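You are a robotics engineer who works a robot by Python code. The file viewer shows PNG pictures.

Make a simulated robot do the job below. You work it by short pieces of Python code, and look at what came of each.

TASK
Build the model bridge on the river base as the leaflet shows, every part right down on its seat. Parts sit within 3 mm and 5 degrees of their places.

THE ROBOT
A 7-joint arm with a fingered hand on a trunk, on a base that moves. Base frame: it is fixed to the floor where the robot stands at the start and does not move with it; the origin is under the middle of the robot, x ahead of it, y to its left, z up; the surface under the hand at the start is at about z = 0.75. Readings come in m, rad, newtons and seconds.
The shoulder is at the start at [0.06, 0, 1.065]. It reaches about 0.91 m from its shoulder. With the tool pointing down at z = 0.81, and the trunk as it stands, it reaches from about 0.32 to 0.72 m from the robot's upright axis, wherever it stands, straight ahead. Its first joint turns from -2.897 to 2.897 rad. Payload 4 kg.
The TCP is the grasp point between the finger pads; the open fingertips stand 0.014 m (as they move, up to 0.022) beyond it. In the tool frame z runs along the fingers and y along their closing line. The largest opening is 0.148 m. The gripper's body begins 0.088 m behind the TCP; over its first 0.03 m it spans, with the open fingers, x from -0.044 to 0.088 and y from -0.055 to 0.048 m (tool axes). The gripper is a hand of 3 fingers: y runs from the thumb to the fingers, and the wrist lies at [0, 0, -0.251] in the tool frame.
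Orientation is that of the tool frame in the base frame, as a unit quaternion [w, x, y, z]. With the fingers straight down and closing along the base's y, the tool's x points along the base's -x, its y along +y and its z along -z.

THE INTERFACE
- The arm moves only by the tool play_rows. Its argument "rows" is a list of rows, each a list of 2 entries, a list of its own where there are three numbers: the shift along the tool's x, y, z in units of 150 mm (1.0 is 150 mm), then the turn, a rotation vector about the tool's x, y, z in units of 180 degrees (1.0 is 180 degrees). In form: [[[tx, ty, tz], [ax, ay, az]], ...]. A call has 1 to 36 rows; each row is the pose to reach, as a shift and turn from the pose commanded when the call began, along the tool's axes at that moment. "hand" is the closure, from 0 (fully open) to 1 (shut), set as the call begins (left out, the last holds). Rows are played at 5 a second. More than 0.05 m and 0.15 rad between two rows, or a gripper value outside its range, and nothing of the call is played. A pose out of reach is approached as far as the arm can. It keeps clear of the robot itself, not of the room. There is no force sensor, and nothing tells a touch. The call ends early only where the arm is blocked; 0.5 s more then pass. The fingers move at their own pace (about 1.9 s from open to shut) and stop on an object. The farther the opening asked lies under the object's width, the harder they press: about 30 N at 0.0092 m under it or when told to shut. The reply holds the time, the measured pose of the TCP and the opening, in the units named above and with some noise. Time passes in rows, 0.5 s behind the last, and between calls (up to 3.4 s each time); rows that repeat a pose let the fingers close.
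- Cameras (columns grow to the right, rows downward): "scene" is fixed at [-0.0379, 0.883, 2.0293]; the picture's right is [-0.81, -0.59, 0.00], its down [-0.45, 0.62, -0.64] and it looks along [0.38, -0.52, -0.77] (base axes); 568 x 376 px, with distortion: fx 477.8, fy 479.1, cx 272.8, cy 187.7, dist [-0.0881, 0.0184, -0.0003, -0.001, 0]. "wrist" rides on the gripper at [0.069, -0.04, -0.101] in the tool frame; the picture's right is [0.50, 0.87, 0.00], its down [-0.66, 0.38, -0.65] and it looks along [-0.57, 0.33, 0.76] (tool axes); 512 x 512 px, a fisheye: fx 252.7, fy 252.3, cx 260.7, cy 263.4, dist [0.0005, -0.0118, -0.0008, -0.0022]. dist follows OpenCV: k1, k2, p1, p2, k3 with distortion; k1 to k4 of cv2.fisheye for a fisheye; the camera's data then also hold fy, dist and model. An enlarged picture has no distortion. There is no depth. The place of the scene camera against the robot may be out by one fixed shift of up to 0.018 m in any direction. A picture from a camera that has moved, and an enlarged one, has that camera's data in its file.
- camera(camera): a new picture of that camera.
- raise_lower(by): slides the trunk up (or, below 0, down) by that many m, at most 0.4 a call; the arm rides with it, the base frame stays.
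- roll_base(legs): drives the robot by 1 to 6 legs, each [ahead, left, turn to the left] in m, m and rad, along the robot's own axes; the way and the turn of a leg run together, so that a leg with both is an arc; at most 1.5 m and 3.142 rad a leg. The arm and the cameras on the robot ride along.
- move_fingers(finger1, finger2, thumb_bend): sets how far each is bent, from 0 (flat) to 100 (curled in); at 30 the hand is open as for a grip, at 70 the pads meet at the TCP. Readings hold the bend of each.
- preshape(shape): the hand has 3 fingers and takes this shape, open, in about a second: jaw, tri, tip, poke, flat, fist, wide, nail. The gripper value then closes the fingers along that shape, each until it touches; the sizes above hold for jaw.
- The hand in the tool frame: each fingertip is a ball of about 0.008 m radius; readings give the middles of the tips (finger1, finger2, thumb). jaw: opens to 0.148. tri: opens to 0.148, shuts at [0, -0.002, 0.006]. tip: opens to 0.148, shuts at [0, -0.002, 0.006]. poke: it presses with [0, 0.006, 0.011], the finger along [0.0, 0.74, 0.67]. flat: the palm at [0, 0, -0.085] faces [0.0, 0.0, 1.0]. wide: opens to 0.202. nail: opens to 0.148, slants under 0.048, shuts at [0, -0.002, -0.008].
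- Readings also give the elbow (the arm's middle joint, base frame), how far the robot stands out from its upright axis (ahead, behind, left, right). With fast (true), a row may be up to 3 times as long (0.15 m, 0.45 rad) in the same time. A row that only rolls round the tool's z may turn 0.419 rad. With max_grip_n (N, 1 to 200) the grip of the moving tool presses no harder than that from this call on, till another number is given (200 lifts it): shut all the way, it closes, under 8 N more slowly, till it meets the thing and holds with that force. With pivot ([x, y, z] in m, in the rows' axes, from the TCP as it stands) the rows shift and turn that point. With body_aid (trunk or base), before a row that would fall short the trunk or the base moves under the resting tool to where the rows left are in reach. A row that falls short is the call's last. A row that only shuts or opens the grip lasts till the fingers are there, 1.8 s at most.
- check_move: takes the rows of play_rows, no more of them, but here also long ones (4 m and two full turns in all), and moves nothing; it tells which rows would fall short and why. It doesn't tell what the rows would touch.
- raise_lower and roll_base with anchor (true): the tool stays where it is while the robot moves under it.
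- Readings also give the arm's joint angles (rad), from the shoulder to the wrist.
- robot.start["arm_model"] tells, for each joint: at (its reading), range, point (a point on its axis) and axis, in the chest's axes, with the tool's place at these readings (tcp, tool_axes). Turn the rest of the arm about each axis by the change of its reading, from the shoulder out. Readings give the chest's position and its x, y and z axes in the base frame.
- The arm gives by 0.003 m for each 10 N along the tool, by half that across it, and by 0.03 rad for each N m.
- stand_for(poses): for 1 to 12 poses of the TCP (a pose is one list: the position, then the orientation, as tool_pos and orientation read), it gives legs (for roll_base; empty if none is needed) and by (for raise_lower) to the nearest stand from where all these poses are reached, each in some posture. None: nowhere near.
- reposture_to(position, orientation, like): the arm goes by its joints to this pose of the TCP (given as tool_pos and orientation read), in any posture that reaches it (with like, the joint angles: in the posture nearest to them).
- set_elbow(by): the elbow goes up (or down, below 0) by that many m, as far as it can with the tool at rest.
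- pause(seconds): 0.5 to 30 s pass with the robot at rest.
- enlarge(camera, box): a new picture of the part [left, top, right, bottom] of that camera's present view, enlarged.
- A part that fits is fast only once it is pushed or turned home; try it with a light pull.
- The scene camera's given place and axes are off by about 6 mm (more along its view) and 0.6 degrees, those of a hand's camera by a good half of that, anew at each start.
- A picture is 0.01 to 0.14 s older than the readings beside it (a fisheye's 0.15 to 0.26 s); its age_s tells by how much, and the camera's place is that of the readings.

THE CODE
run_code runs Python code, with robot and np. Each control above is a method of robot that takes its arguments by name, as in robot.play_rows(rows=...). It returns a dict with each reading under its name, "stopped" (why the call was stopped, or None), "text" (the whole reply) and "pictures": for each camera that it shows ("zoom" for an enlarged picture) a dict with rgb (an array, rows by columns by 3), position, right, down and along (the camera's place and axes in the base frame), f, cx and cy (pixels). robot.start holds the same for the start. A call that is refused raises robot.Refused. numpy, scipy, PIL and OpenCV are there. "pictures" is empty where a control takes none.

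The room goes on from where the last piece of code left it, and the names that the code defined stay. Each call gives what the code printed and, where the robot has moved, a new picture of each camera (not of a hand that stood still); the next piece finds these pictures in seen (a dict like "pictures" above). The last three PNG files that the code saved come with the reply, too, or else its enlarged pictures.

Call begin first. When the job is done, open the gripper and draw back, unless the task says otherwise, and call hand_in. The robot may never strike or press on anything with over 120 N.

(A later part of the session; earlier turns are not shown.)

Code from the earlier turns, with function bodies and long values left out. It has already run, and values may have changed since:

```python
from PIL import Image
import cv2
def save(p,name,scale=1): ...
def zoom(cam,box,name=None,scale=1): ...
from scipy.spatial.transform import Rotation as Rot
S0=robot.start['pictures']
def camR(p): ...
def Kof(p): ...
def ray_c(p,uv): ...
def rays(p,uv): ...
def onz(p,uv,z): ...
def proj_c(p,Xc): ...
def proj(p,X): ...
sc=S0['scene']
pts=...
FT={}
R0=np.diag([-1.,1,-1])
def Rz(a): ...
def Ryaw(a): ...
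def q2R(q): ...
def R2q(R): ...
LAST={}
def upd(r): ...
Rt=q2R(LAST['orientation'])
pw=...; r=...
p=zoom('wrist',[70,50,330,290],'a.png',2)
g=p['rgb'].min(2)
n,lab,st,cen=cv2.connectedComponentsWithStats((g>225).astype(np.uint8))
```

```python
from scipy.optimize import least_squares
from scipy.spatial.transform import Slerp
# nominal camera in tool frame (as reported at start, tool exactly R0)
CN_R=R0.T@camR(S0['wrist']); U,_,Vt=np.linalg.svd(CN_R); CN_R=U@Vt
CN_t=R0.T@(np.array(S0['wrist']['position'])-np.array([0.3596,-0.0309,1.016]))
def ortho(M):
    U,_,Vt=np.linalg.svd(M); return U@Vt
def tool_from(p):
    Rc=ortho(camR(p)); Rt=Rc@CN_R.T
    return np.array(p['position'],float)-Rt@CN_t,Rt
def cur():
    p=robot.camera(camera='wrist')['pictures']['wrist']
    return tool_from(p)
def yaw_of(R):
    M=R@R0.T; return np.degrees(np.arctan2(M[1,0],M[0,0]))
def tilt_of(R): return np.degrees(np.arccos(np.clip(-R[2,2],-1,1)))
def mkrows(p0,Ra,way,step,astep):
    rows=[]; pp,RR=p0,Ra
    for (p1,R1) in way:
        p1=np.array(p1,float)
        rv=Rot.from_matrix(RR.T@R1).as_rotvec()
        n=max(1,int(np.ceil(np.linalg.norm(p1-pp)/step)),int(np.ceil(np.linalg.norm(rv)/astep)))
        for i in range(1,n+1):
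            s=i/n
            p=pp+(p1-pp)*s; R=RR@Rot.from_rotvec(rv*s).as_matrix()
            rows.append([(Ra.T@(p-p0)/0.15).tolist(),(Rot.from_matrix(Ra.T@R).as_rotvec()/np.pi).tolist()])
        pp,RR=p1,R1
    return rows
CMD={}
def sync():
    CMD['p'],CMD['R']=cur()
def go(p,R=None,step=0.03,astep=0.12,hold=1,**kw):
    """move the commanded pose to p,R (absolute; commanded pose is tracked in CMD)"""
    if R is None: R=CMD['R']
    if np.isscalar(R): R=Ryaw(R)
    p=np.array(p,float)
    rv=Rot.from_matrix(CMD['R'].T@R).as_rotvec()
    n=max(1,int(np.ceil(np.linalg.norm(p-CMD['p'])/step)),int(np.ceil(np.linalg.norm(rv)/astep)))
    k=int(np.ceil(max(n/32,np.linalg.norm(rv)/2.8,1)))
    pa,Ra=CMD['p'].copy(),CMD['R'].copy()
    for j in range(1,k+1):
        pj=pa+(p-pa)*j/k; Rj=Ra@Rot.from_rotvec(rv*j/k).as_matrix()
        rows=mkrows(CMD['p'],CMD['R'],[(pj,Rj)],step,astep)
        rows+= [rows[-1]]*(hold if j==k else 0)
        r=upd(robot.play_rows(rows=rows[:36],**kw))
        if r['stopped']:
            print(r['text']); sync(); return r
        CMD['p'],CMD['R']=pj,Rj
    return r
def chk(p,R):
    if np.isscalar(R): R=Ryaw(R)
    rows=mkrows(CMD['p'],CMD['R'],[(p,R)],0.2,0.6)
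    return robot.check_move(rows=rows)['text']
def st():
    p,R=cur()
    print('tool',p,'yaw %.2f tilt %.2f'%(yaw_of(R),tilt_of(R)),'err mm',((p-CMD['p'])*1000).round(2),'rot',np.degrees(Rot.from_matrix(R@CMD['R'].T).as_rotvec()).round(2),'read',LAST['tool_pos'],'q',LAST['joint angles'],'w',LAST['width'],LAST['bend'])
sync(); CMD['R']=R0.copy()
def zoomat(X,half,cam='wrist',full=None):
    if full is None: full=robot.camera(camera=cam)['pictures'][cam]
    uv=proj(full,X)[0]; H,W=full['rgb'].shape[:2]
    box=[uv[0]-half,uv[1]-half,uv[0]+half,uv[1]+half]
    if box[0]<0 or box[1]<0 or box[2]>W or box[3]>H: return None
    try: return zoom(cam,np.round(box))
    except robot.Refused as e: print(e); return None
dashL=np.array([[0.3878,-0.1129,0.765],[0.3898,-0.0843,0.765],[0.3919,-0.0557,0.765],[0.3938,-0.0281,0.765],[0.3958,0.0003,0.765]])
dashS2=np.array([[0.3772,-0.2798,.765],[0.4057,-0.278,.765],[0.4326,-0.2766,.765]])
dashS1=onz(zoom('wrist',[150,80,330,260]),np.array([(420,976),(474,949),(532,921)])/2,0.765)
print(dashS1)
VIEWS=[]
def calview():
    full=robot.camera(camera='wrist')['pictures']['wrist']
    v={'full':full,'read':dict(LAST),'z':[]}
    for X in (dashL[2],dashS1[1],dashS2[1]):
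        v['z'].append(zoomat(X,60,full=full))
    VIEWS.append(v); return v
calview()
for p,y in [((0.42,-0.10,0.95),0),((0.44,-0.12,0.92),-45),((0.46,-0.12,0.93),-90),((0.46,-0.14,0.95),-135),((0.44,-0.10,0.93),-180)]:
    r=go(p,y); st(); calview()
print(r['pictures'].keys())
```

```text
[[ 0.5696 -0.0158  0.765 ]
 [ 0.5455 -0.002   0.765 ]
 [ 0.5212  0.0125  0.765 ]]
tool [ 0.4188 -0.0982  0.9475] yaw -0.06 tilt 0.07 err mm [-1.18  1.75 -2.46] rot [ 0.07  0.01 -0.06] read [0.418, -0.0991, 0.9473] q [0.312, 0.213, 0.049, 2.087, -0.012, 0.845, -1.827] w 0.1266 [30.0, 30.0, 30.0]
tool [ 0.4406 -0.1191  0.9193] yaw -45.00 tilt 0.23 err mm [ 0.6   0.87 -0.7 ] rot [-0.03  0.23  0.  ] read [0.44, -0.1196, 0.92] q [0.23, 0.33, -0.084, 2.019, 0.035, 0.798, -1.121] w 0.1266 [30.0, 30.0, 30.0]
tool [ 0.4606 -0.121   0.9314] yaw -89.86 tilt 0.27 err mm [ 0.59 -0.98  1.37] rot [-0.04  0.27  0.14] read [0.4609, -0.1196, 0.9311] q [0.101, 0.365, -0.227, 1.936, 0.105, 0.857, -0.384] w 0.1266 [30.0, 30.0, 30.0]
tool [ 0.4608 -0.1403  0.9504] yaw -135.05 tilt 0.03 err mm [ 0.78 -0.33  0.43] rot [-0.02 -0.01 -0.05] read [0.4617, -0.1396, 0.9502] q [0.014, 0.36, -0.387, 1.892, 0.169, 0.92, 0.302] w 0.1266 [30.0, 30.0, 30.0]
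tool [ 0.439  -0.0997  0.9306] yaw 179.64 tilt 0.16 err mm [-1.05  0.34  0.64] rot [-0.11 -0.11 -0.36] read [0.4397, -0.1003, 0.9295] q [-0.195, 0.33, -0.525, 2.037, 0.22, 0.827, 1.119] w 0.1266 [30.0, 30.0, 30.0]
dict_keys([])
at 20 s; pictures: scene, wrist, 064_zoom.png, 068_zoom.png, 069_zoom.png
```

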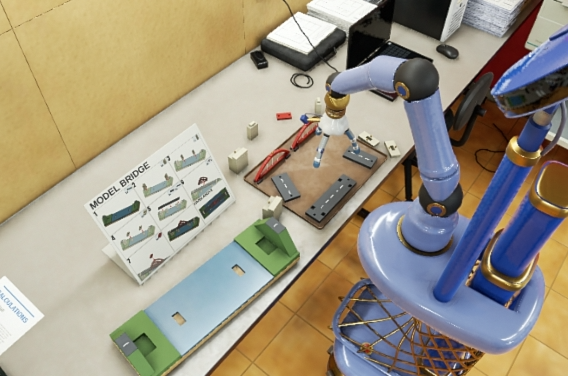

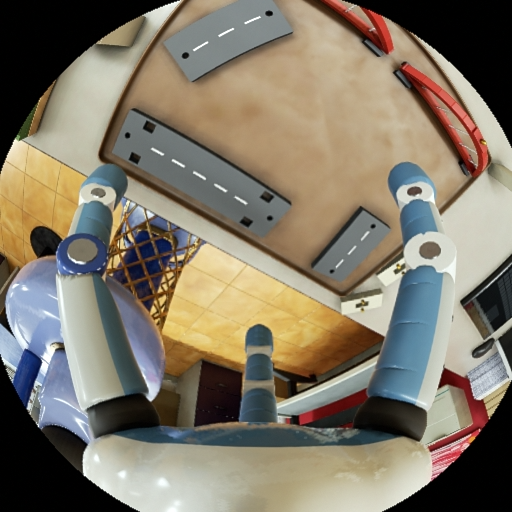

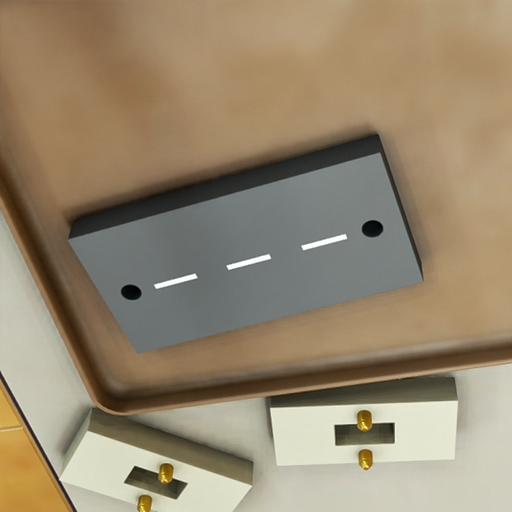

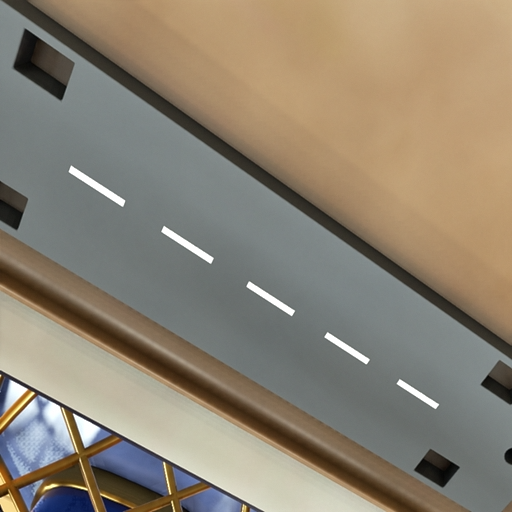

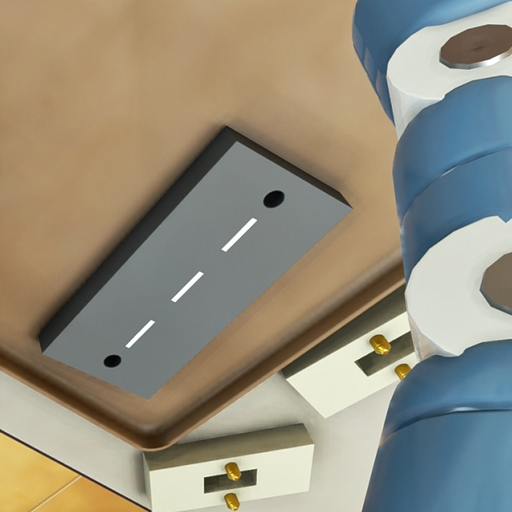

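```python
def settle(t=0.5): return upd(robot.pause(seconds=t))
def Rtilt(yaw,rx,ry): return Rot.from_rotvec(np.radians([rx,ry,0])).as_matrix()@Ryaw(yaw)
settle(); st(); calview()
for p,R in [((0.50,-0.08,0.93),Ryaw(-200)),((0.47,-0.06,0.90),Ryaw(-160)),((0.48,-0.10,0.93),Rtilt(-150,0,-20)),((0.46,-0.08,0.93),Rtilt(-110,20,0)),((0.45,-0.02,0.91),Ryaw(-100)),((0.45,-0.12,0.93),Rtilt(-60,-20,0)),((0.44,-0.10,0.93),Rtilt(-30,0,20)),((0.44,-0.10,0.89),Ryaw(0)),((0.46,-0.16,0.92),Ryaw(40)),((0.46,-0.12,0.98),Ryaw(0))]:
    r=go(p,R); settle(); st(); calview()
def find_dashes(p,pred,tol=0.012):
    out={}
    if p is None: return out
    g=p['rgb'].astype(float).min(2)
    for j,X in enumerate(pred):
        # warp a patch on the plane
        s=0.0001; n=200
        gx,gy=np.meshgrid((np.arange(2*n+1)-n)*s,(np.arange(2*n+1)-n)*s)
        P=np.c_[X[0]+gx.ravel(),X[1]+gy.ravel(),np.full(gx.size,X[2])]
        uv=proj(p,P).astype(np.float32)
        W=cv2.remap(g.astype(np.float32),uv[:,0].reshape(gx.shape),uv[:,1].reshape(gx.shape),cv2.INTER_LINEAR,borderValue=0)
        nn,lab,stt,cen=cv2.connectedComponentsWithStats((W>195).astype(np.uint8))
        for i in range(1,nn):
            if 2000<stt[i,4]<5000 and np.linalg.norm(cen[i]-n)*s<tol:
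                ys,xs=np.nonzero(lab==i); ev=np.sqrt(np.linalg.eigvalsh(np.cov(xs,ys))*12)*s
                if 0.0135<ev[1]<0.0175 and ev[0]<0.003:
                    Q=np.array([X[0]+(cen[i][0]-n)*s,X[1]+(cen[i][1]-n)*s,X[2]])
                    out[j]=(proj(p,Q)[0],Q,ev)
    return out
OBS=[]
allD=np.r_[dashL,dashS1,dashS2]
for vi,v in enumerate(VIEWS):
    for off,pred,p in zip((0,5,8),(dashL,dashS1,dashS2),v['z']):
        d=find_dashes(p,pred)
        for j,(uv,Q,ev) in d.items(): OBS.append((vi,off+j,p,uv))
        if d: j=sorted(d)[len(d)//2]; print(vi,off,list(d),((d[j][1]-pred[j])*1000).round(1),(d[j][2]*1000).round(2))
```

```text
tool [ 0.4392 -0.0998  0.9306] yaw 179.78 tilt 0.13 err mm [-0.78  0.21  0.64] rot [-0.09 -0.1  -0.22] read [0.4399, -0.1004, 0.9295] q [-0.194, 0.33, -0.524, 2.035, 0.22, 0.827, 1.115] w 0.1266 [30.0, 30.0, 30.0]
tool [ 0.4997 -0.0794  0.9315] yaw 160.03 tilt 0.10 err mm [-0.34  0.65  1.54] rot [ 0.1  -0.02  0.03] read [0.5002, -0.0803, 0.931] q [-0.255, 0.482, -0.553, 1.822, 0.312, 0.925, 1.48] w 0.1266 [30.0, 30.0, 30.0]
tool [ 0.4701 -0.059   0.9006] yaw -160.17 tilt 0.15 err mm [0.07 1.01 0.61] rot [-0.03 -0.14 -0.17] read [0.4714, -0.0597, 0.9006] q [-0.175, 0.428, -0.384, 1.979, 0.225, 0.771, 0.885] w 0.1266 [30.0, 30.0, 30.0]
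tool [ 0.4798 -0.1     0.9323] yaw -148.52 tilt 20.01 err mm [-0.21 -0.02  2.35] rot [-0.09 -0.01 -0.11] read [0.4801, -0.0996, 0.9312] q [0.044, 0.223, -0.271, 2.203, 0.403, 0.415, 0.405] w 0.1266 [30.0, 30.0, 30.0]
tool [ 0.4592 -0.0813  0.9309] yaw -111.23 tilt 19.96 err mm [-0.84 -1.26  0.86] rot [-0.04 -0.11 -0.1 ] read [0.4608, -0.0814, 0.9299] q [0.307, 0.421, -0.106, 1.895, 0.433, 1.016, -0.325] w 0.1266 [30.0, 30.0, 30.0]
tool [ 0.4489 -0.0212  0.912 ] yaw -100.07 tilt 0.06 err mm [-1.14 -1.22  2.04] rot [ 0.06 -0.02 -0.07] read [0.4509, -0.0204, 0.9113] q [-0.063, 0.326, -0.134, 2.063, 0.066, 0.756, 0.065] w 0.1266 [30.0, 30.0, 30.0]
tool [ 0.4499 -0.1177  0.9271] yaw -58.50 tilt 19.90 err mm [-0.09  2.31 -2.9 ] rot [ 0.1  -0.13 -0.02] read [0.4499, -0.119, 0.9271] q [-0.075, 0.328, -0.183, 2.058, -0.421, 0.77, -0.316] w 0.1266 [30.0, 30.0, 30.0]
tool [ 0.4391 -0.0978  0.9307] yaw -31.70 tilt 19.85 err mm [-0.9   2.23  0.69] rot [-0.21 -0.15 -0.11] read [0.4388, -0.1006, 0.9304] q [0.23, 0.522, 0.028, 1.721, -0.091, 1.241, -1.206] w 0.1266 [30.0, 30.0, 30.0]
tool [ 0.4394 -0.1006  0.8922] yaw -0.09 tilt 0.28 err mm [-0.59 -0.58  2.21] rot [-0.27  0.09 -0.09] read [0.4394, -0.1004, 0.8913] q [0.394, 0.375, 0.159, 2.068, -0.096, 0.705, -1.744] w 0.1266 [30.0, 30.0, 30.0]
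tool [ 0.4606 -0.1595  0.9212] yaw 39.87 tilt 0.08 err mm [0.56 0.51 1.21] rot [ 0.03  0.07 -0.13] read [0.4603, -0.1601, 0.9197] q [0.597, 0.417, 0.265, 1.895, -0.143, 0.848, -2.525] w 0.1266 [30.0, 30.0, 30.0]
tool [ 0.4599 -0.1188  0.9809] yaw -0.03 tilt 0.13 err mm [-0.06  1.23  0.88] rot [ 0.04 -0.13 -0.03] read [0.4594, -0.1205, 0.9812] q [0.44, 0.281, 0.175, 1.876, -0.058, 0.988, -1.812] w 0.1266 [30.0, 30.0, 30.0]
0 0 [0, 1, 2, 3, 4] [ 0.1 -0.   0. ] [ 2.18 16.16]
0 5 [0, 1, 2] [-0.3 -0.2  0. ] [ 2.2  16.27]
0 8 [0, 1, 2] [-0.4 -0.1  0. ] [ 2.13 16.11]
1 0 [0, 1, 2, 3, 4] [-0.5  1.2  0. ] [ 2.05 16.16]
1 5 [0, 1, 2] [0.  1.4 0. ] [ 2.17 16.31]
1 8 [0, 1, 2] [-1.2  0.5  0. ] [ 2.19 16.32]
2 0 [0, 1, 2, 3, 4] [1.2 1.  0. ] [ 2.02 16.15]
2 5 [0, 1, 2] [ 2.4 -4.1  0. ] [ 2.03 16.01]
2 8 [0, 2] [-4.8  0.8  0. ] [ 2.31 15.39]
3 0 [0, 1, 2, 3, 4] [-2.6 -2.5  0. ] [ 2.06 16.22]
3 5 [0, 1, 2] [-2.3 -1.9  0. ] [ 2.16 16.2 ]
3 8 [0, 1, 2] [-2.4 -3.7  0. ] [ 2.15 16.23]
4 0 [0, 1, 2, 3, 4] [-4.3  0.9  0. ] [ 1.94 16.03]
4 8 [0, 1, 2] [-4.9  0.4  0. ] [ 2.04 16.1 ]
5 0 [0, 1, 2, 3, 4] [-3.4  5.6  0. ] [ 2.12 16.12]
6 0 [0, 1, 2, 3, 4] [-4.1  2.2  0. ] [ 2.01 16.1 ]
6 8 [0, 1, 2] [-4.7  1.5  0. ] [ 2.13 16.17]
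7 0 [0, 1, 2, 3, 4] [-5.3  2.1  0. ] [ 2.04 16.13]
7 5 [0, 1, 2] [-4.7  2.2  0. ] [ 2.07 16.29]
7 8 [0, 1, 2] [-5.7  1.   0. ] [ 2.11 16.25]
8 0 [0, 1, 2, 3, 4] [-5.2  0.9  0. ] [ 1.95 16.16]
8 5 [0, 1, 2] [-4.2  1.2  0. ] [ 2.11 16.35]
8 8 [0, 1, 2] [-5.8 -0.5  0. ] [ 2.16 16.29]
9 0 [0, 1, 2] [-4.8  1.2  0. ] [ 2.05 16.13]
9 5 [0, 1, 2] [-4.5  0.6  0. ] [ 2.18 16.26]
9 8 [0, 1, 2] [-5.5 -0.1  0. ] [ 2.18 16.25]
10 0 [0, 1, 2, 3, 4] [-4.5 -0.6  0. ] [ 2.07 16.17]
10 5 [0, 1, 2] [-4.1 -0.8  0. ] [ 2.11 16.22]
10 8 [0, 1, 2] [-5.2 -1.5  0. ] [ 2.15 16.08]
11 0 [0, 1, 2, 3, 4] [-4.  -3.2  0. ] [ 2.02 16.27]
11 5 [0, 1, 2] [-2.8 -2.8  0. ] [ 2.1 16.3]
11 8 [0, 1, 2] [-4.2 -5.3  0. ] [ 2.08 16.16]
12 0 [1, 2, 3, 4] [-2.5  1.5  0. ] [ 2.16 16.31]
12 5 [1, 2] [-2.4  0.5  0. ] [ 2.16 16.18]
12 8 [0, 1, 2] [-3.3  0.4  0. ] [ 2.06 16.11]
13 0 [0, 1, 2, 3, 4] [-0.9  1.5  0. ] [ 2.06 16.16]
13 5 [0, 1, 2] [-0.5  1.4  0. ] [ 2.04 16.16]
13 8 [2] [0.  0.8 0. ] [ 2.01 15.49]
14 0 [0, 1, 2, 3, 4] [-0.7  1.2  0. ] [ 1.99 16.21]
14 5 [0, 1, 2] [0.2 1.4 0. ] [ 2.15 16.29]
14 8 [0, 1, 2] [-1.3 -0.8  0. ] [ 2.17 16.36]
15 0 [0, 1, 2, 3, 4] [-0.7  3.3  0. ] [ 2.08 16.25]
15 5 [0, 1, 2] [-0.   3.4  0. ] [ 2.26 16.32]
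16 0 [0, 1, 2, 3, 4] [-0.4  2.2  0. ] [ 2.04 16.12]
16 5 [0, 1, 2] [-0.3  2.4  0. ] [ 2.04 16.13]
at 42 s; pictures: scene, wrist, 137_zoom.png, 142_zoom.png, 143_zoom.png
```

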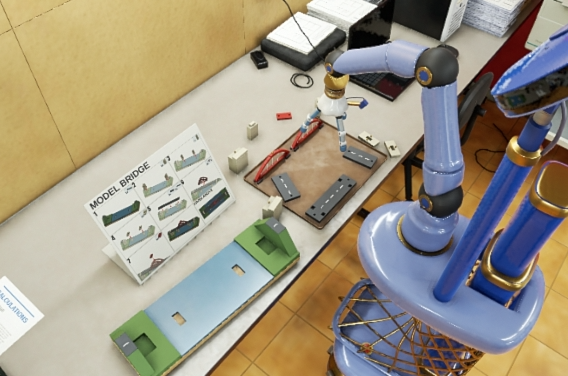

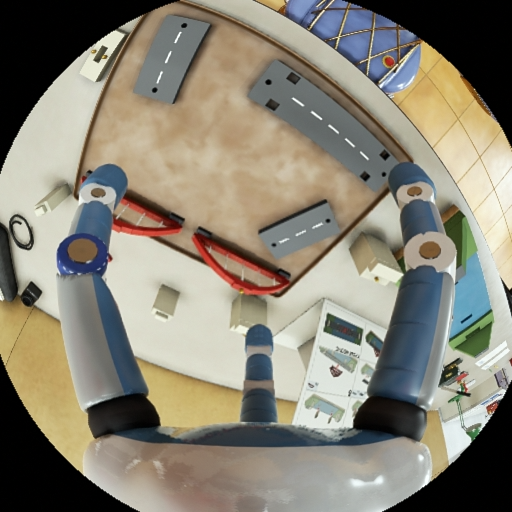

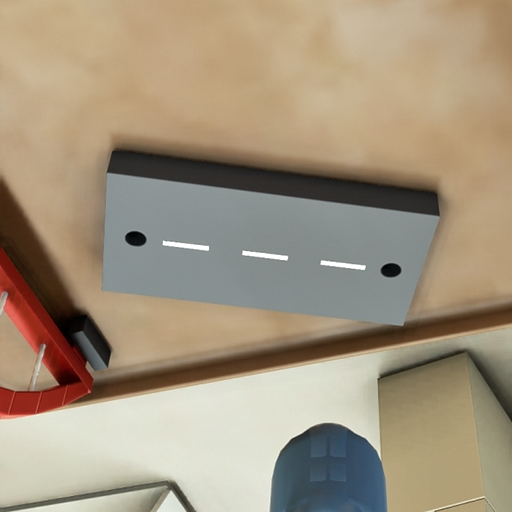

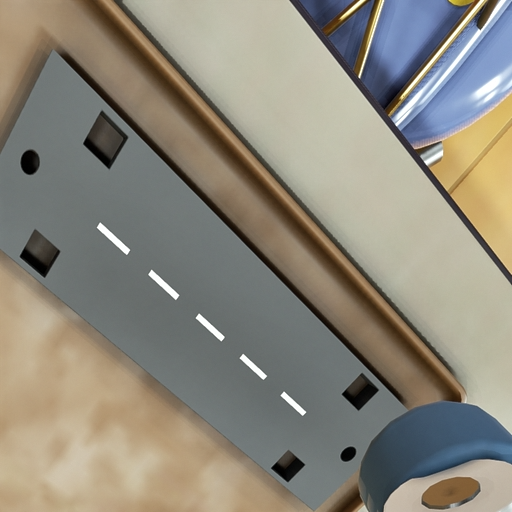

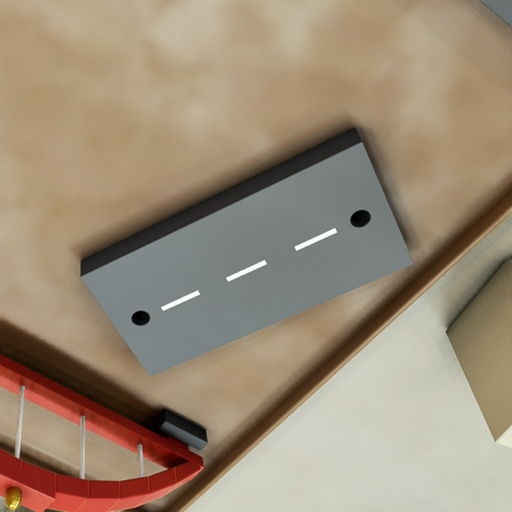

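```python
def bundle(obs,usepose):
    def res(x):
        dR=Rot.from_rotvec(x[:3]).as_matrix(); dt=x[3:6]; P=np.c_[x[7:].reshape(-1,2),np.full(11,x[6])]
        out=[]
        for vi,j,p,uv in obs:
            pt,Rt=usepose(vi,p)
            Rc=Rt@dR@CN_R; c=pt+Rt@(CN_t+dt)
            Xc=(P[j]-c)@Rc; d=ray_c(p,uv)[0]
            out.append((Xc-d*np.linalg.norm(Xc))*1000)
        return np.concatenate(out)
    x0=np.r_[np.zeros(6),0.765,allD[:,:2].ravel()]
    s=least_squares(res,x0,loss='soft_l1',f_scale=0.3,x_scale=0.001)
    r=res(s.x).reshape(-1,3)
    print('rot deg',np.degrees(s.x[:3]),'dt mm',s.x[3:6]*1000,'z',s.x[6],'rms',np.sqrt((r**2).sum(1).mean()))
    for vi in sorted(set(o[0] for o in obs)):
        m=np.array([o[0]==vi for o in obs]); print(vi,r[m].mean(0).round(2),r[m].std(0).round(2))
    return s.x
obs=[o for o in OBS if o[0] not in (1,2,3,4,5) and not (o[0]==13 and o[1]>=8)]
x1=bundle(obs,lambda vi,p:tool_from(p))
x2=bundle(obs,lambda vi,p:(np.array(VIEWS[vi]['read']['tool_pos']),q2R(VIEWS[vi]['read']['orientation'])))
```

```text
rot deg [0.0904 0.0369 0.0268] dt mm [0.3026 1.7532 3.0709] z 0.7666875994274547 rms 0.7365794812629318
0 [-0.17  0.11  0.01] [0.14 0.09 0.03]
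6 [ 0.02  0.27 -0.01] [0.16 0.15 0.05]
7 [-0.15  0.02 -0.02] [0.1  0.16 0.05]
8 [0.12 0.33 0.09] [0.05 0.13 0.17]
9 [-0.69 -0.07 -0.16] [0.11 0.1  0.12]
10 [ 0.46 -0.05  0.06] [0.11 0.05 0.11]
11 [ 0.46 -1.13 -0.17] [0.23 0.12 0.31]
12 [-0.14  0.45  0.11] [0.32 0.31 0.08]
13 [-1.21 -0.04  0.25] [0.05 0.07 0.15]
14 [ 0.13 -0.    0.04] [0.12 0.06 0.11]
15 [ 0.62  0.09 -0.1 ] [0.09 0.04 0.12]
16 [-0.5  -1.05 -0.33] [0.13 0.04 0.24]
rot deg [0.1351 0.0281 0.2837] dt mm [0.448  1.8311 1.7387] z 0.766336730753911 rms 0.7062674061504147
0 [-0.29  0.03 -0.01] [0.23 0.04 0.06]
6 [0.19 0.52 0.06] [0.17 0.15 0.14]
7 [-0.12  0.01 -0.02] [0.13 0.27 0.09]
8 [-0.36 -0.23  0.1 ] [0.22 0.33 0.14]
9 [0.93 0.23 0.28] [0.03 0.09 0.22]
10 [ 0.22 -0.03 -0.01] [0.09 0.07 0.1 ]
11 [-0.47 -0.39 -0.09] [0.22 0.23 0.1 ]
12 [ 0.91  0.18 -0.15] [0.08 0.22 0.38]
13 [ 1.18 -0.1  -0.23] [0.32 0.21 0.2 ]
14 [-0.61 -0.18 -0.01] [0.18 0.24 0.12]
15 [ 0.26  0.35 -0.07] [0.12 0.16 0.03]
16 [-0.42 -0.11  0.1 ] [0.13 0.11 0.06]
at 42 s; pictures: none, as the robot has not moved
```

```python
ts=[];Rs=[]
for v in VIEWS:
    Rt=q2R(v['read']['orientation']); ts.append(Rt.T@(v['full']['position']-np.array(v['read']['tool_pos']))); Rs.append(Rt.T@camR(v['full']))
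print(np.mean(ts,0),np.std(ts,0)); print(ortho(np.mean(Rs,0)))
CN_t=np.mean(ts,0); CN_R=ortho(np.mean(Rs,0))
print(np.degrees(np.std([Rot.from_matrix(ortho(R)@CN_R.T).as_rotvec() for R in Rs],0)))
def avgpose(p,read):
    p1,R1=tool_from(p); p2,R2=np.array(read['tool_pos']),q2R(read['orientation'])
    return (p1+p2)/2, ortho(0.6*R1+0.4*R2)
x3=bundle(obs,lambda vi,p:avgpose(p,VIEWS[vi]['read']))
# with free per-view perturbation
vis=sorted(set(o[0] for o in obs))
def res(x):
    dR=Rot.from_rotvec(x[:3]).as_matrix(); dt=x[3:6]; P=np.c_[x[7:29].reshape(-1,2),np.full(11,x[6])]
    E=x[29:].reshape(-1,6); out=[]; ps={}
    for k,vi in enumerate(vis):
        pt,Rt=avgpose(VIEWS[vi]['full'],VIEWS[vi]['read'])
        ps[vi]=(pt+E[k,:3],Rot.from_rotvec(E[k,3:]).as_matrix()@Rt)
    for (vi,j,p,uv),d in zip(obs,DD):
        pt,Rt=ps[vi]
        Rc=Rt@dR@CN_R; c=pt+Rt@(CN_t+dt)
        Xc=(P[j]-c)@Rc
        out.append((Xc-d*np.linalg.norm(Xc))/0.00006)
    return np.r_[np.concatenate(out),(E[:,:3]/0.00035).ravel(),(E[:,3:]/0.0012).ravel()]
DD=[ray_c(o[2],o[3])[0] for o in obs]
s=least_squares(res,np.r_[x3,np.zeros(6*len(vis))],x_scale=0.001,loss='soft_l1',f_scale=2)
cov=np.linalg.inv(s.jac.T@s.jac)
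print(np.degrees(s.x[:3]),s.x[3:6]*1000,s.x[6],'sd',np.degrees(np.sqrt(np.diag(cov))[:3]),np.sqrt(np.diag(cov))[3:7]*1000)
print('pix rms mm',np.sqrt((res(s.x)[:3*len(obs)]**2).mean())*0.06, s.x[29:].reshape(-1,6).std(0)*1000)
print(s.x[7:29].reshape(-1,2))
xcal=s.x.copy()
CT_R=Rot.from_rotvec(s.x[:3]).as_matrix()@CN_R; CT_t=CN_t+s.x[3:6]
print(CT_t)
```

```text
[ 0.0687 -0.0398 -0.1008] [0.0007 0.0012 0.0006]
[[ 0.5    -0.6554 -0.5662]
 [ 0.866   0.3788  0.3263]
 [ 0.0006 -0.6535  0.757 ]]
[0.0752 0.0674 0.0854]
rot deg [0.0802 0.0303 0.1194] dt mm [0.5702 1.6549 2.7251] z 0.7665765042864943 rms 0.45977859662618414
0 [-0.23  0.08 -0.  ] [0.17 0.06 0.04]
6 [0.08 0.4  0.02] [0.17 0.15 0.08]
7 [-0.14 -0.01 -0.03] [0.11 0.2  0.07]
8 [-0.1   0.09  0.1 ] [0.1  0.13 0.12]
9 [0.09 0.09 0.05] [0.03 0.05 0.06]
10 [ 0.31 -0.06  0.02] [0.06 0.04 0.09]
11 [-0.04 -0.78 -0.14] [0.12 0.08 0.17]
12 [ 0.36  0.34 -0.01] [0.18 0.2  0.2 ]
13 [ 0.   -0.03  0.01] [0.13 0.09 0.03]
14 [-0.21 -0.06  0.01] [0.13 0.1  0.03]
15 [ 0.46  0.25 -0.09] [0.07 0.04 0.08]
16 [-0.42 -0.6  -0.13] [0.07 0.08 0.11]
[-0.0091 -0.0014  0.1589] [0.813  1.2837 2.5248] 0.766932494049871 sd [0.0261 0.0271 0.1051] [0.2672 0.2434 0.6255 0.7133]
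pix rms mm 0.021205363925134627 [0.179  0.2768 0.3945 0.5515 0.5737 0.708 ]
[[ 0.3863 -0.1106]
 [ 0.3884 -0.0828]
 [ 0.3905 -0.055 ]
 [ 0.3926 -0.0272]
 [ 0.3947  0.0006]
 [ 0.5662 -0.0166]
 [ 0.5422 -0.0025]
 [ 0.5181  0.0116]
 [ 0.3751 -0.2762]
 [ 0.403  -0.2746]
 [ 0.4308 -0.2731]]
[ 0.0695 -0.0385 -0.0983]
at 42 s; pictures: none, as the robot has not moved
```

```python
class View:
    def __init__(s):
        s.read=dict(LAST)
        s.full=robot.camera(camera='wrist')['pictures']['wrist']
        s.p,s.R=avgpose(s.full,s.read)
        s.full=s.fix(s.full); s.z=[]
    def fix(s,p):
        q=dict(p); Rc=s.R@CT_R
        q['position']=s.p+s.R@CT_t; q['right'],q['down'],q['along']=Rc.T
        q['tp'],q['tR']=s.p,s.R
        return q
    def zoom(s,X,half=None,rad=None):
        X=np.array(X,float)
        uv=proj(s.full,X)[0]
        if half is None: half=max(40,rad/np.linalg.norm(X-s.full['position'])*255)
        box=np.array([uv[0]-half,uv[1]-half,uv[0]+half,uv[1]+half])
        box=np.clip(box,0,512)
        q=s.fix(zoom('wrist',np.round(box))); s.z.append(q); return q
    def box(s,box):
        q=s.fix(zoom('wrist',box)); s.z.append(q); return q
def sheet(ims,name,cols=2):
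    ims=[i['rgb'] if isinstance(i,dict) else i for i in ims]
    h=max(i.shape[0] for i in ims); w=max(i.shape[1] for i in ims)
    rows=(len(ims)+cols-1)//cols
    M=np.zeros((rows*h,cols*w,3),np.uint8)
    for k,i in enumerate(ims): M[(k//cols)*h:(k//cols)*h+i.shape[0],(k%cols)*w:(k%cols)*w+i.shape[1]]=i
    Image.fromarray(M).save(name)
def tri(lst):
    A=np.zeros((3,3));b=np.zeros(3)
    for p,uv in lst:
        d=rays(p,uv)[0]; M=np.eye(3)-np.outer(d,d); A+=M; b+=M@p['position']
    X=np.linalg.solve(A,b)
    return X,[round(float(np.linalg.norm(proj(p,X)[0]-uv)),1) for p,uv in lst]
A1=[];B1=[]
for p,y in [((0.48,0.16,0.92),0),((0.50,0.20,0.92),-90),((0.50,0.16,0.92),-180),((0.50,0.12,0.92),60)]:
    go(p,y); settle(); st(); v=View()
    A1.append(v.zoom((0.51,0.13,0.785),rad=0.05)); B1.append(v.zoom((0.455,0.235,0.78),rad=0.06))
sheet(A1,'a.png'); sheet(B1,'b.png')
```

```text
tool [0.4833 0.1607 0.9204] yaw 0.01 tilt 0.05 err mm [3.33 0.74 0.43] rot [-0.02 -0.04  0.01] read [0.4835, 0.1611, 0.9199] q [-0.122, 0.473, 0.307, 1.815, -0.18, 0.88, -1.058] w 0.1266 [30.0, 30.0, 30.0]
tool [0.5002 0.2004 0.9203] yaw -89.88 tilt 0.10 err mm [0.24 0.38 0.25] rot [-0.03  0.09  0.12] read [0.4997, 0.1984, 0.9209] q [-0.449, 0.534, -0.03, 1.681, 0.021, 0.929, 0.408] w 0.1266 [30.0, 30.0, 30.0]
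tool [0.4996 0.1593 0.9197] yaw 179.99 tilt 0.18 err mm [-0.44 -0.66 -0.31] rot [ 0.16 -0.07 -0.01] read [0.5012, 0.1596, 0.9202] q [-0.639, 0.524, -0.386, 1.751, 0.246, 0.913, 1.719] w 0.1266 [30.0, 30.0, 30.0]
tool [0.499  0.119  0.9196] yaw 60.22 tilt 0.01 err mm [-1.   -0.98 -0.43] rot [-0.01 -0.01  0.22] read [0.4995, 0.118, 0.9198] q [-1.166, 1.347, -1.682, 1.801, 1.326, 1.627, 3.007] w 0.1266 [30.0, 30.0, 30.0]
at 57 s; pictures: scene, wrist, a.png, b.png
```

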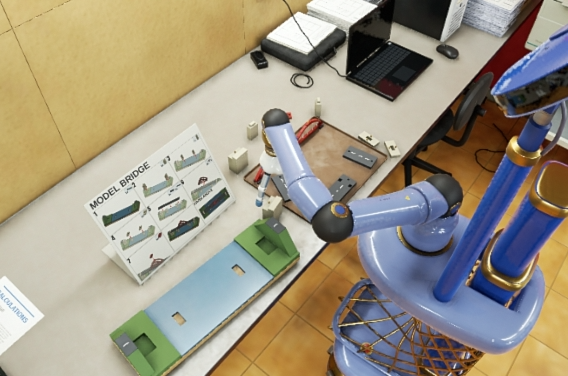

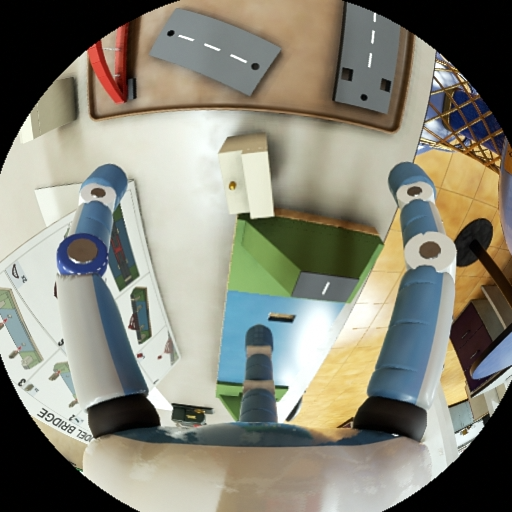

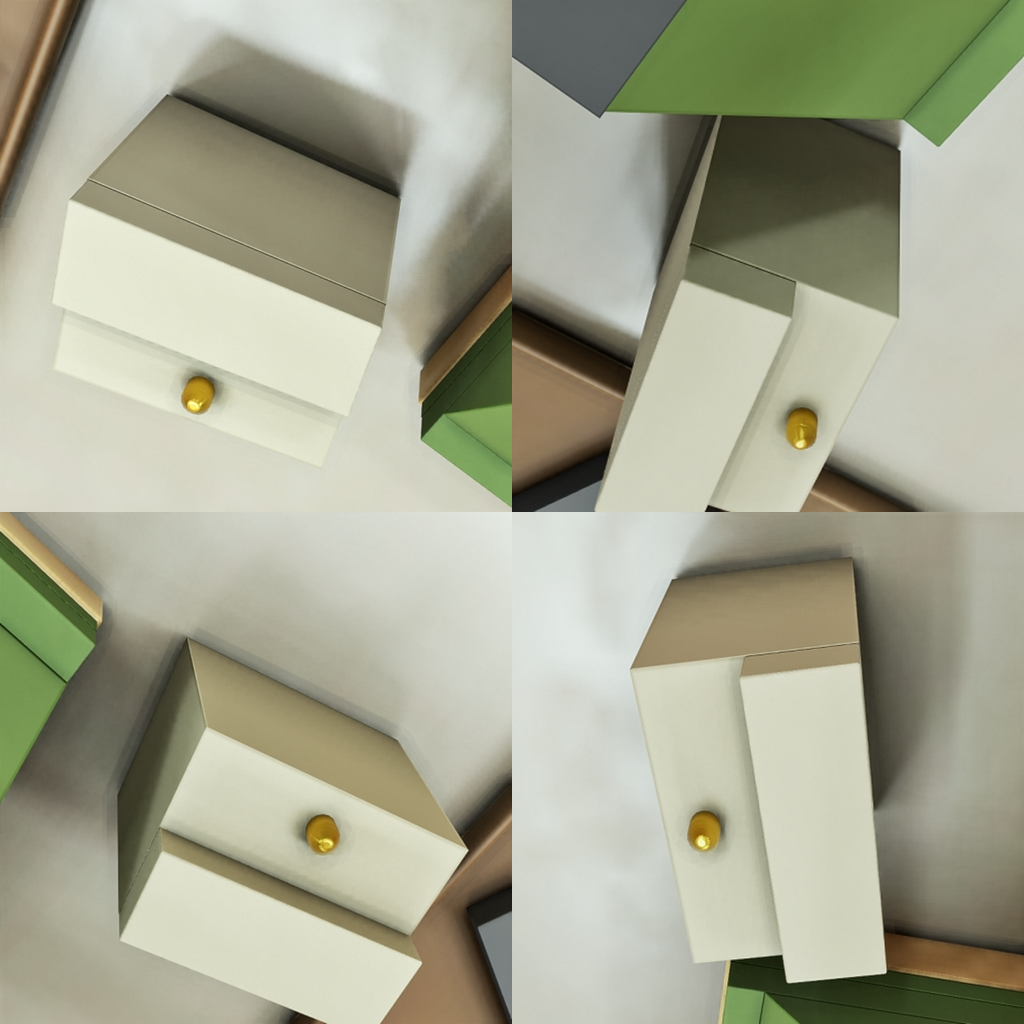

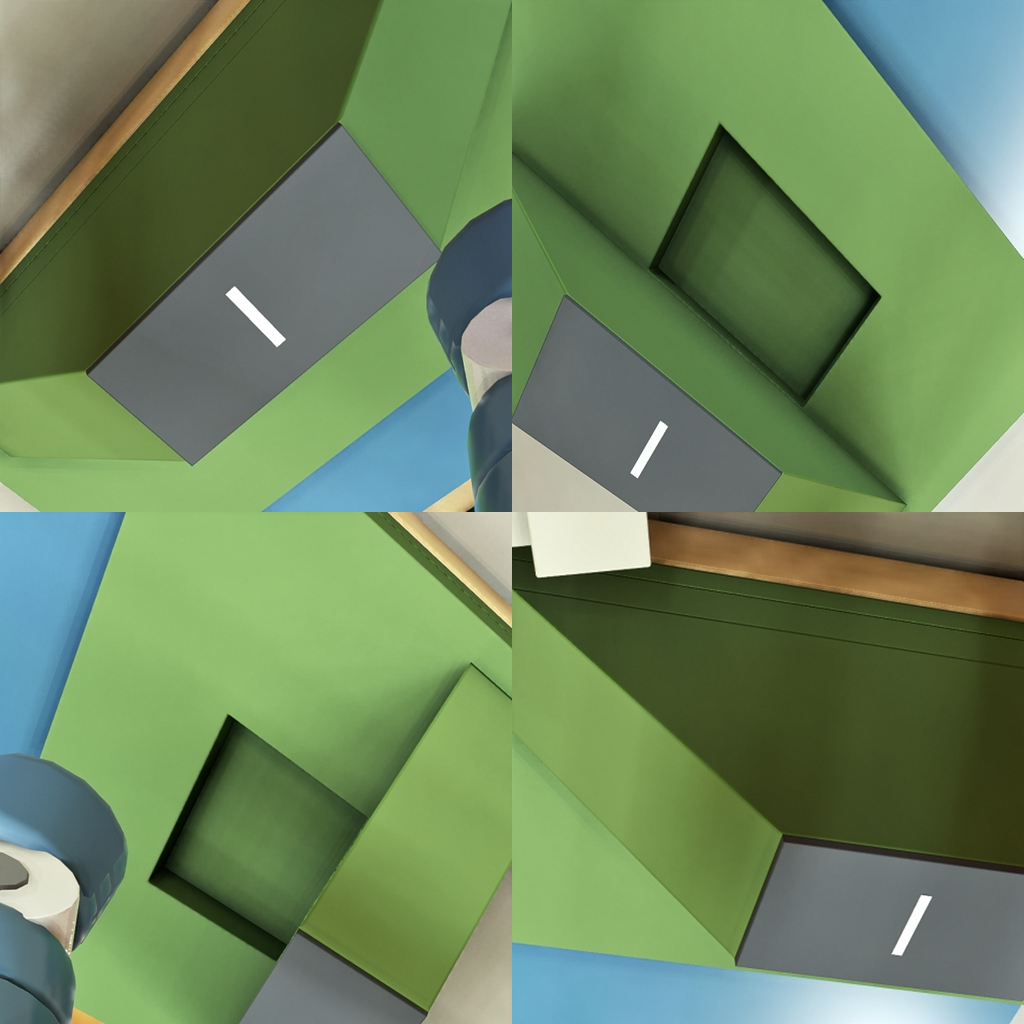

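```python
print(LAST['elbow'])
go((0.50,0.14,0.97),60); go((0.50,0.14,0.97),-240); go((0.50,0.14,0.97),-180); st(); print(LAST['elbow'])
go((0.50,0.14,0.97),-90); st(); print(LAST['elbow'])
r=upd(robot.set_elbow(by=0.3)); st(); print(LAST['elbow'])
CMD['yaw']=-90.
def goy(p,yaw=None,**kw):
    """vertical tool, continuous yaw"""
    if yaw is None: yaw=CMD['yaw']
    p=np.array(p,float); y0=CMD['yaw']; p0=CMD['p'].copy()
    k=max(1,int(np.ceil(abs(yaw-y0)/150)))
    for j in range(1,k+1):
        r=go(p0+(p-p0)*j/k,Ryaw(y0+(yaw-y0)*j/k),**kw)
        if r['stopped']:
            y=yaw_of(CMD['R']); CMD['yaw']=y+360*np.round((y0+(yaw-y0)*(j-.5)/k-y)/360); return r
    CMD['yaw']=float(yaw); return r
def off(k): return np.array([(k%2)*512,(k//2)*512])
def T(P,*a): return tri([(P[k],np.array(uv)-off(k)) for k,uv in a])
print('wall top, -x -y',T(A1,(0,(70,200)),(3,(860,662))))
print('wall top, -x +y',T(A1,(0,(381,328)),(1,(683,280)),(2,(120,939)),(3,(886,973))))
print('wall top, +x +y',T(A1,(0,(348,417)),(1,(790,318)),(2,(162,852)),(3,(786,982))))
print('wall top, +x -y',T(A1,(0,(53,302)),(2,(421,960)),(3,(740,678))))
print('seat +x +y',T(A1,(0,(321,467)),(1,(897,319)),(2,(208,728)),(3,(694,962))))
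print('seat +x -y',T(A1,(0,(54,370)),(2,(468,851)),(3,(631,669))))
print('bottom +x +y',T(A1,(1,(900,151)),(2,(189,637))))
print('bottom +x -y',T(A1,(2,(399,740)),(3,(673,580))))
print('bottom -x -y',T(A1,(0,(168,94)),(3,(851,558))))
print('bottom -x +y',T(A1,(0,(400,197)),(2,(118,796))))
print('pin',T(A1,(0,(198,398)),(1,(801,432)),(2,(323,836)),(3,(704,834))))
print('sock',T(B1,(1,(720,122)),(2,(149,882))),T(B1,(1,(882,296)),(2,(229,714))))
print('sock bottom',T(B1,(1,(722,140)),(2,(163,873))),T(B1,(1,(868,298)),(2,(232,724))))
print('ramp',T(B1,(0,(192,464)),(1,(781,474)),(2,(299,933)),(3,(736,966))),T(B1,(0,(440,255)),(1,(565,296))),T(B1,(0,(87,374)),(3,(782,842))))
```

```text
[0.2221, 0.2838, 1.1431]
tool [0.4987 0.1402 0.9684] yaw -179.91 tilt 0.16 err mm [-1.35  0.16 -1.57] rot [-0.15  0.03  0.09] read [0.499, 0.1399, 0.969] q [-1.208, 1.138, -1.613, 1.724, 1.133, 1.543, 1.051] w 0.1266 [30.0, 30.0, 30.0]
[0.2014, 0.273, 1.2156]
tool [0.4988 0.1406 0.9694] yaw -89.84 tilt 0.15 err mm [-1.2   0.64 -0.61] rot [-0.12 -0.08  0.16] read [0.5011, 0.1386, 0.97] q [-1.192, 0.913, -1.405, 1.724, 0.929, 1.344, -0.403] w 0.1266 [30.0, 30.0, 30.0]
[0.1918, 0.2368, 1.2704]
tool [0.4992 0.1405 0.9701] yaw -89.91 tilt 0.05 err mm [-0.77  0.45  0.15] rot [-0.03 -0.03  0.09] read [0.501, 0.139, 0.9704] q [-0.785, 0.483, -0.627, 1.721, 0.319, 1.042, 0.049] w 0.1266 [30.0, 30.0, 30.0]
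[0.2038, 0.114, 1.3527]
wall top, -x -y (array([0.4937, 0.0907, 0.8322]), [6.0, 5.9])
wall top, -x +y (array([0.4874, 0.1479, 0.8316]), [3.6, 0.9, 2.0, 4.2])
wall top, +x +y (array([0.5067, 0.1501, 0.8317]), [4.3, 1.1, 2.1, 4.0])
wall top, +x -y (array([0.5132, 0.0933, 0.831 ]), [4.3, 1.7, 4.9])
seat +x +y (array([0.5265, 0.1522, 0.8198]), [3.0, 0.5, 1.5, 3.6])
seat +x -y (array([0.5328, 0.0953, 0.82  ]), [5.0, 1.0, 5.8])
bottom +x +y (array([0.5267, 0.1522, 0.7533]), [0.2, 0.2])
bottom +x -y (array([0.5327, 0.095 , 0.7523]), [1.5, 1.6])
bottom -x -y (array([0.4937, 0.0909, 0.754 ]), [2.9, 2.9])
bottom -x +y (array([0.4873, 0.148 , 0.7542]), [0.8, 0.8])
pin (array([0.522 , 0.1231, 0.824 ]), [4.0, 1.2, 2.5, 5.0])
sock (array([0.42  , 0.2677, 0.7928]), [0.5, 0.5]) (array([0.4777, 0.2573, 0.7929]), [0.1, 0.1])
sock bottom (array([0.4214, 0.2653, 0.7881]), [2.6, 2.7]) (array([0.4748, 0.2555, 0.7921]), [3.3, 4.5])
ramp (array([0.4698, 0.2163, 0.8616]), [2.4, 0.5, 0.3, 3.1]) (array([0.4139, 0.2265, 0.8616]), [2.7, 2.4]) (array([0.4643, 0.1841, 0.8619]), [2.4, 2.7])
at 68 s; pictures: scene, wrist
```

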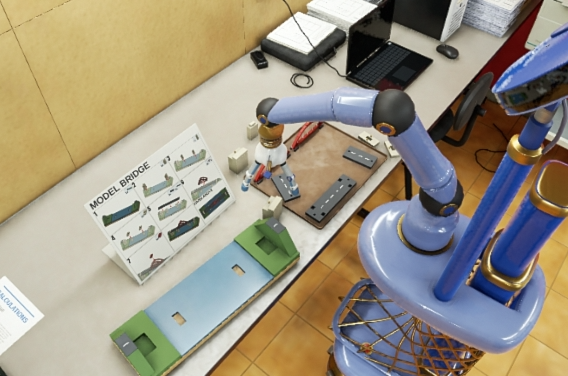

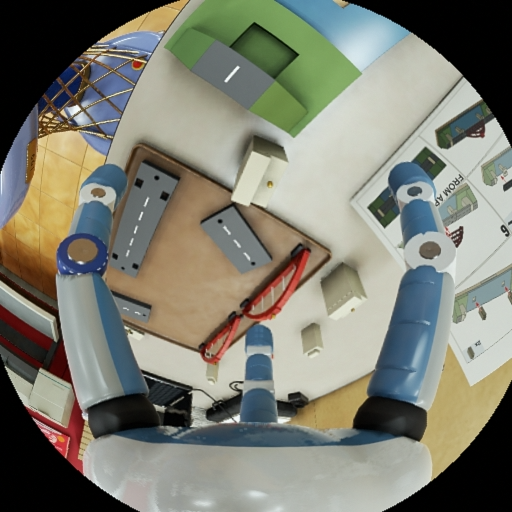

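```python
from scipy.ndimage import map_coordinates, gaussian_filter1d
def rect(x0,x1,y0,y1,z): 
    P=[(x0,y0,z),(x1,y0,z),(x1,y1,z),(x0,y1,z)]; return [(P[i],P[(i+1)%4]) for i in range(4)]
def posts(x0,x1,y0,y1,z0,z1): return [((x,y,z0),(x,y,z1)) for x in (x0,x1) for y in (y0,y1)]
def bedges(x0,x1,y0,y1,z0,z1): return rect(x0,x1,y0,y1,z0)+rect(x0,x1,y0,y1,z1)+posts(x0,x1,y0,y1,z0,z1)
def circ(x,y,z,r,n=16):
    a=np.arange(n+1)*2*np.pi/n; r=r/np.cos(np.pi/n)
    return [((x+r*np.cos(a[i]),y+r*np.sin(a[i]),z),(x+r*np.cos(a[i+1]),y+r*np.sin(a[i+1]),z)) for i in range(n)]
# all model sizes in mm; geometry -> (edges, boxes, pins)
def g_abut(d):
    l,w,h,k,s=d['L']/2,d['W']/2,d['H'],d['H']+d['K'],d['S']
    E=rect(-l,l,-w,w,0)+rect(-l,s,-w,w,k)+[((l,-w,h),(l,w,h)),((s,-w,h),(l,-w,h)),((s,w,h),(l,w,h)),((s,-w,h),(s,w,h))]
    for y in(-w,w): E+=[((l,y,0),(l,y,h)),((-l,y,0),(-l,y,k)),((s,y,h),(s,y,k))]
    return E,[(-l,l,-w,w,0,h),(-l,s,-w,w,h,k)],[]
DIM={'abut':dict(L=39.4,W=57.3,H=66.5,K=11.5,S=0.)}
GEO={'abut':g_abut}
def mkT(p,R):
    M=np.eye(4); M[:3,:3]=R; M[:3,3]=p; return M
def Tz(x,y,z,yaw): return mkT((x,y,z),Rz(yaw))
def ap(M,X): return np.asarray(X,float)@M[:3,:3].T+M[:3,3]
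inv=np.linalg.inv
def desc(M):
    R=M[:3,:3]; return '(%.1f %.1f %.1f) yaw %.2f lean(%.2f %.2f)'%(*(M[:3,3]*1000),np.degrees(np.arctan2(R[1,0],R[0,0])),np.degrees(R[0,2]),np.degrees(R[1,2]))
def occluded(X,c,boxes,M,eps=0.0006):
    if not len(boxes): return np.zeros(len(X),bool)
    Mi=inv(M); Xl=ap(Mi,X); cl=ap(Mi,c); D=cl-Xl; L=np.linalg.norm(D,axis=1); D=D/L[:,None]; D[np.abs(D)<1e-9]=1e-9
    out=np.zeros(len(X),bool)
    for b in boxes:
        b=np.array(b,float).reshape(3,2)/1000; lo=b[:,0]+2e-5; hi=b[:,1]-2e-5
        t1=(lo-Xl)/D; t2=(hi-Xl)/D
        tn=np.minimum(t1,t2).max(1); tf=np.maximum(t1,t2).min(1)
        out|=(tf>np.maximum(tn,0)+1e-4)&(tn<L)
    return out
def capsule_occ(X,c,caps):
    out=np.zeros(len(X),bool)
    D=c-X; L=np.linalg.norm(D,axis=1); D=D/L[:,None]
    for a,b,r in caps:
        for s in np.linspace(0,1,max(2,int(np.linalg.norm(b-a)/0.003))):
            q=a+(b-a)*s; t=np.clip(((q-X)*D).sum(1),0,L)
            out|=np.linalg.norm(X+D*t[:,None]-q,axis=1)<r
    return out
def finger_caps(p):
    if 'tips' not in p: return []
    M=mkT(p['tp'],p['tR']); caps=[]
    for t,u in zip(p['tips'],([.866,.5],[-.866,.5],[0,-1])):
        t=np.array(t); u=np.array(u); r=t[:2]@u
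        k1=np.r_[u*np.interp(r,[.009,.045,.082],[.020,.051,.081]),t[2]-np.interp(r,[.009,.082],[.011,.016])]
        k2=np.r_[u*np.interp(r,[.009,.045,.082],[.040,.060,.073]),t[2]-np.interp(r,[.009,.082],[.034,.045])]
        k3=np.r_[u*0.036,-0.092]
        for a,b,rr in((t,k1,.0108),(k1,k2,.011),(k2,k3,.0125)): caps.append((ap(M,a),ap(M,b),rr))
    return caps
_of=View.fix
def _fix(s,p):
    q=_of(s,p); q['tips']=s.read['fingertips']; return q
View.fix=_fix
def samples(kind,d,ds=1.5):
    E=np.array(GEO[kind](d)[0],float); idx=[];ts=[]
    for i,(a,b) in enumerate(E):
        L=np.linalg.norm(b-a); n=max(1,int((L-1.5)/ds))
        tt=(np.arange(n)+.5)/n
        if L>3: tt=(0.75+tt*(L-1.5))/L
        idx+=[i]*n; ts+=list(tt)
    return np.array(idx),np.array(ts)
def pts_of(kind,d,idx,ts):
    E=np.array(GEO[kind](d)[0],float)/1000
    a,b=E[idx,0],E[idx,1]; t=b-a
    return a+t*ts[:,None],t/np.linalg.norm(t,axis=1)[:,None]
def visible(p,X,kind,d,M,others=(),fing=True):
    c=np.array(p['position'],float)
    v=~occluded(X,c,GEO[kind](d)[1],M)
    for k2,M2 in others: v&=~occluded(X,c,GEO[k2](DIM[k2])[1],M2)
    if fing: v&=~capsule_occ(X,c,finger_caps(p))
    uv=proj(p,X); H,W=p['rgb'].shape[:2]
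    v&=(uv[:,0]>4)&(uv[:,1]>4)&(uv[:,0]<W-5)&(uv[:,1]<H-5)&(((X-c)@p['along'])>0.01)
    return v
def search(p,uv,tn,rng,thr=2.0):
    n=np.c_[-tn[:,1],tn[:,0]]
    s=np.arange(-rng-3,rng+3.01,0.5); a=np.array([-3,-1.5,0,1.5,3.])
    P=(uv[:,None,None,:]+s[None,:,None,None]*n[:,None,None,:]+a[None,None,:,None]*tn[:,None,None,:]).astype(np.float32)
    I=cv2.remap(p['rgb'].astype(np.float32),P[...,0].reshape(len(uv),-1),P[...,1].reshape(len(uv),-1),cv2.INTER_LINEAR,borderMode=cv2.BORDER_REPLICATE).reshape(len(uv),len(s),len(a),3).mean(2)
    G=np.linalg.norm(gaussian_filter1d(I,1.8,axis=1,order=1),axis=2)*2
    pk=np.zeros_like(G,bool); pk[:,1:-1]=(G[:,1:-1]>=G[:,:-2])&(G[:,1:-1]>G[:,2:])
    sc=np.where(pk&(np.abs(s)<=rng)&(G>thr),np.sqrt(G)*np.exp(-0.5*(s/(0.8*rng))**2),0)
    k=sc.argmax(1); ok=sc.max(1)>0; k=np.clip(k,1,len(s)-2); i=np.arange(len(uv))
    g0,g1,g2=G[i,k-1],G[i,k],G[i,k+1]; dd=0.5*(g0-g2)/np.minimum(g0-2*g1+g2,-1e-9)
    o=s[k]+0.5*np.clip(dd,-1,1)
    return uv+n*o[:,None],n,ok,g1
def pert(p,e):
    q=dict(p); R=Rot.from_rotvec(e[3:]).as_matrix()
    q['position']=p['position']+e[:3]
    for k in('right','down','along'): q[k]=R@p[k]
    return q
def fit(kind,M,pics,dof='xyw',free=(),rngs=(2.5,1.5,0.8,0.5,0.35),others=(),vp=False,d=None,fing=True,quiet=False,prior=None,thr=2.0,piv=(0,0,0)):
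    """fit pose M (and sizes 'free') to edges. dof letters: x y z u v w (world axes). rngs in mm."""
    d=dict(DIM[kind] if d is None else d); M=M.copy(); di=['xyzuvw'.index(c) for c in dof]
    idx,ts=samples(kind,d)
    grp=[tuple(np.round(p['position'],6)) for p in pics]; ug=list(dict.fromkeys(grp)); gi=[ug.index(g) for g in grp]
    x=np.zeros(len(di)+len(free)+(6*len(ug) if vp else 0)); M0=M.copy(); d0=dict(d)
    pv=ap(M0,np.array(piv)/1000)
    def unpack(x):
        e=np.zeros(6); e[di]=x[:len(di)]
        R=Rot.from_rotvec(np.radians(e[3:])).as_matrix()
        Mn=mkT(pv+R@(M0[:3,3]-pv)+e[:3]/1000,R@M0[:3,:3])
        dn=dict(d0)
        for i,k in enumerate(free): dn[k]=d0[k]+x[len(di)+i]
        ps=pics
        if vp:
            E=x[len(di)+len(free):].reshape(-1,6)*np.array([.0004]*3+[.001]*3)
            ps=[pert(p,E[g]) for p,g in zip(pics,gi)]
        return Mn,dn,ps
    for rg in rngs:
        Mn,dn,ps=unpack(x); Xl,Tl=pts_of(kind,dn,idx,ts); X=ap(Mn,Xl); Tw=Tl@Mn[:3,:3].T
        meas=[]
        for k,p in enumerate(ps):
            v=np.nonzero(visible(p,X,kind,dn,Mn,others,fing))[0]
            if len(v)==0: continue
            uv=proj(p,X[v]); t=proj(p,X[v]+Tw[v]*1e-4)-uv; tl=np.linalg.norm(t,axis=1); t/=tl[:,None]
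            ppm=np.median(p['f']/((X[v]-p['position'])@p['along']))/1000
            m,n,ok,g=search(p,uv,t,max(1.5,rg*ppm),thr)
            ok&=tl>0.03*ppm
            meas.append((k,v[ok],m[ok],n[ok],ppm,len(v)))
        fs=max(0.06,rg/5)
        def res(x,raw=False):
            Mn,dn,ps=unpack(x); X=ap(Mn,pts_of(kind,dn,idx,ts)[0] if free else Xl)
            r=np.concatenate([((proj(ps[k],X[v])-m)*n).sum(1)/ppm for k,v,m,n,ppm,_ in meas])
            if raw: return r
            r=np.sign(r)*np.sqrt(np.log1p((r/fs)**2))*0.5
            ex=[x[len(di)+len(free):],x[:len(di)]/(10 if prior is None else np.array(prior)),x[len(di):len(di)+len(free)]/5]
            return np.r_[r,np.concatenate(ex)]
        s=least_squares(res,x,diff_step=None,max_nfev=25); x=s.x
    Mn,dn,ps=unpack(x); r=res(x,True)
    sd=np.sqrt(np.diag(inv(s.jac.T@s.jac)))
    FIT.update(meas=meas,ps=ps,r=r,sd=sd,d=dn,n=len(r),nvis=sum(m[5] for m in meas),inl=int((np.abs(r)<0.15).sum()))
    if not quiet:
        print(kind,desc(Mn),'| pts %d/%d inl %d med %.3f'%(len(r),FIT['nvis'],FIT['inl'],np.median(np.abs(r))),'sd',sd[:len(di)].round(2),{k:round(float(dn[k]),2) for k in free})
    return Mn
FIT={}
def overlay(p,items,scale=1,fing=True,dots=True):
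    im=cv2.resize(p['rgb'],None,fx=scale,fy=scale,interpolation=cv2.INTER_CUBIC) if scale!=1 else p['rgb'].copy()
    im=np.ascontiguousarray(im)
    cols=[(255,0,255),(255,255,0),(0,255,255),(255,128,0),(0,0,255),(255,0,0)]
    for j,it in enumerate(items):
        kind,M=it[:2]; d=it[2] if len(it)>2 else DIM[kind]
        idx,ts=samples(kind,d,1.5); X=ap(M,pts_of(kind,d,idx,ts)[0])
        v=visible(p,X,kind,d,M,[o[:2] for o in items if o is not it],fing)
        for u in proj(p,X[v]) if v.any() else []:
            cv2.circle(im,(int(round(((u[0]+.5)*scale-.5)*8)),int(round(((u[1]+.5)*scale-.5)*8))),9,cols[j%6],-1,cv2.LINE_AA,3)
    return im
POSE={}
POSE['abut1']=fit('abut',Tz(0.510,0.1215,0.7533,6.1),A1,dof='xyzw',free=('L','W','H','K','S'),vp=True)
sheet([overlay(p,[('abut',POSE['abut1'],FIT['d'])]) for p in FIT['ps']],'a.png')
```

```text
abut (510.2 121.6 753.3) yaw 6.35 lean(0.00 0.00) | pts 1254/1399 inl 1106 med 0.035 sd [0.21 0.23 0.66 0.03] {'L': 39.81, 'W': 57.6, 'H': 66.55, 'K': 11.64, 'S': -0.14}
at 68 s; pictures: a.png
```

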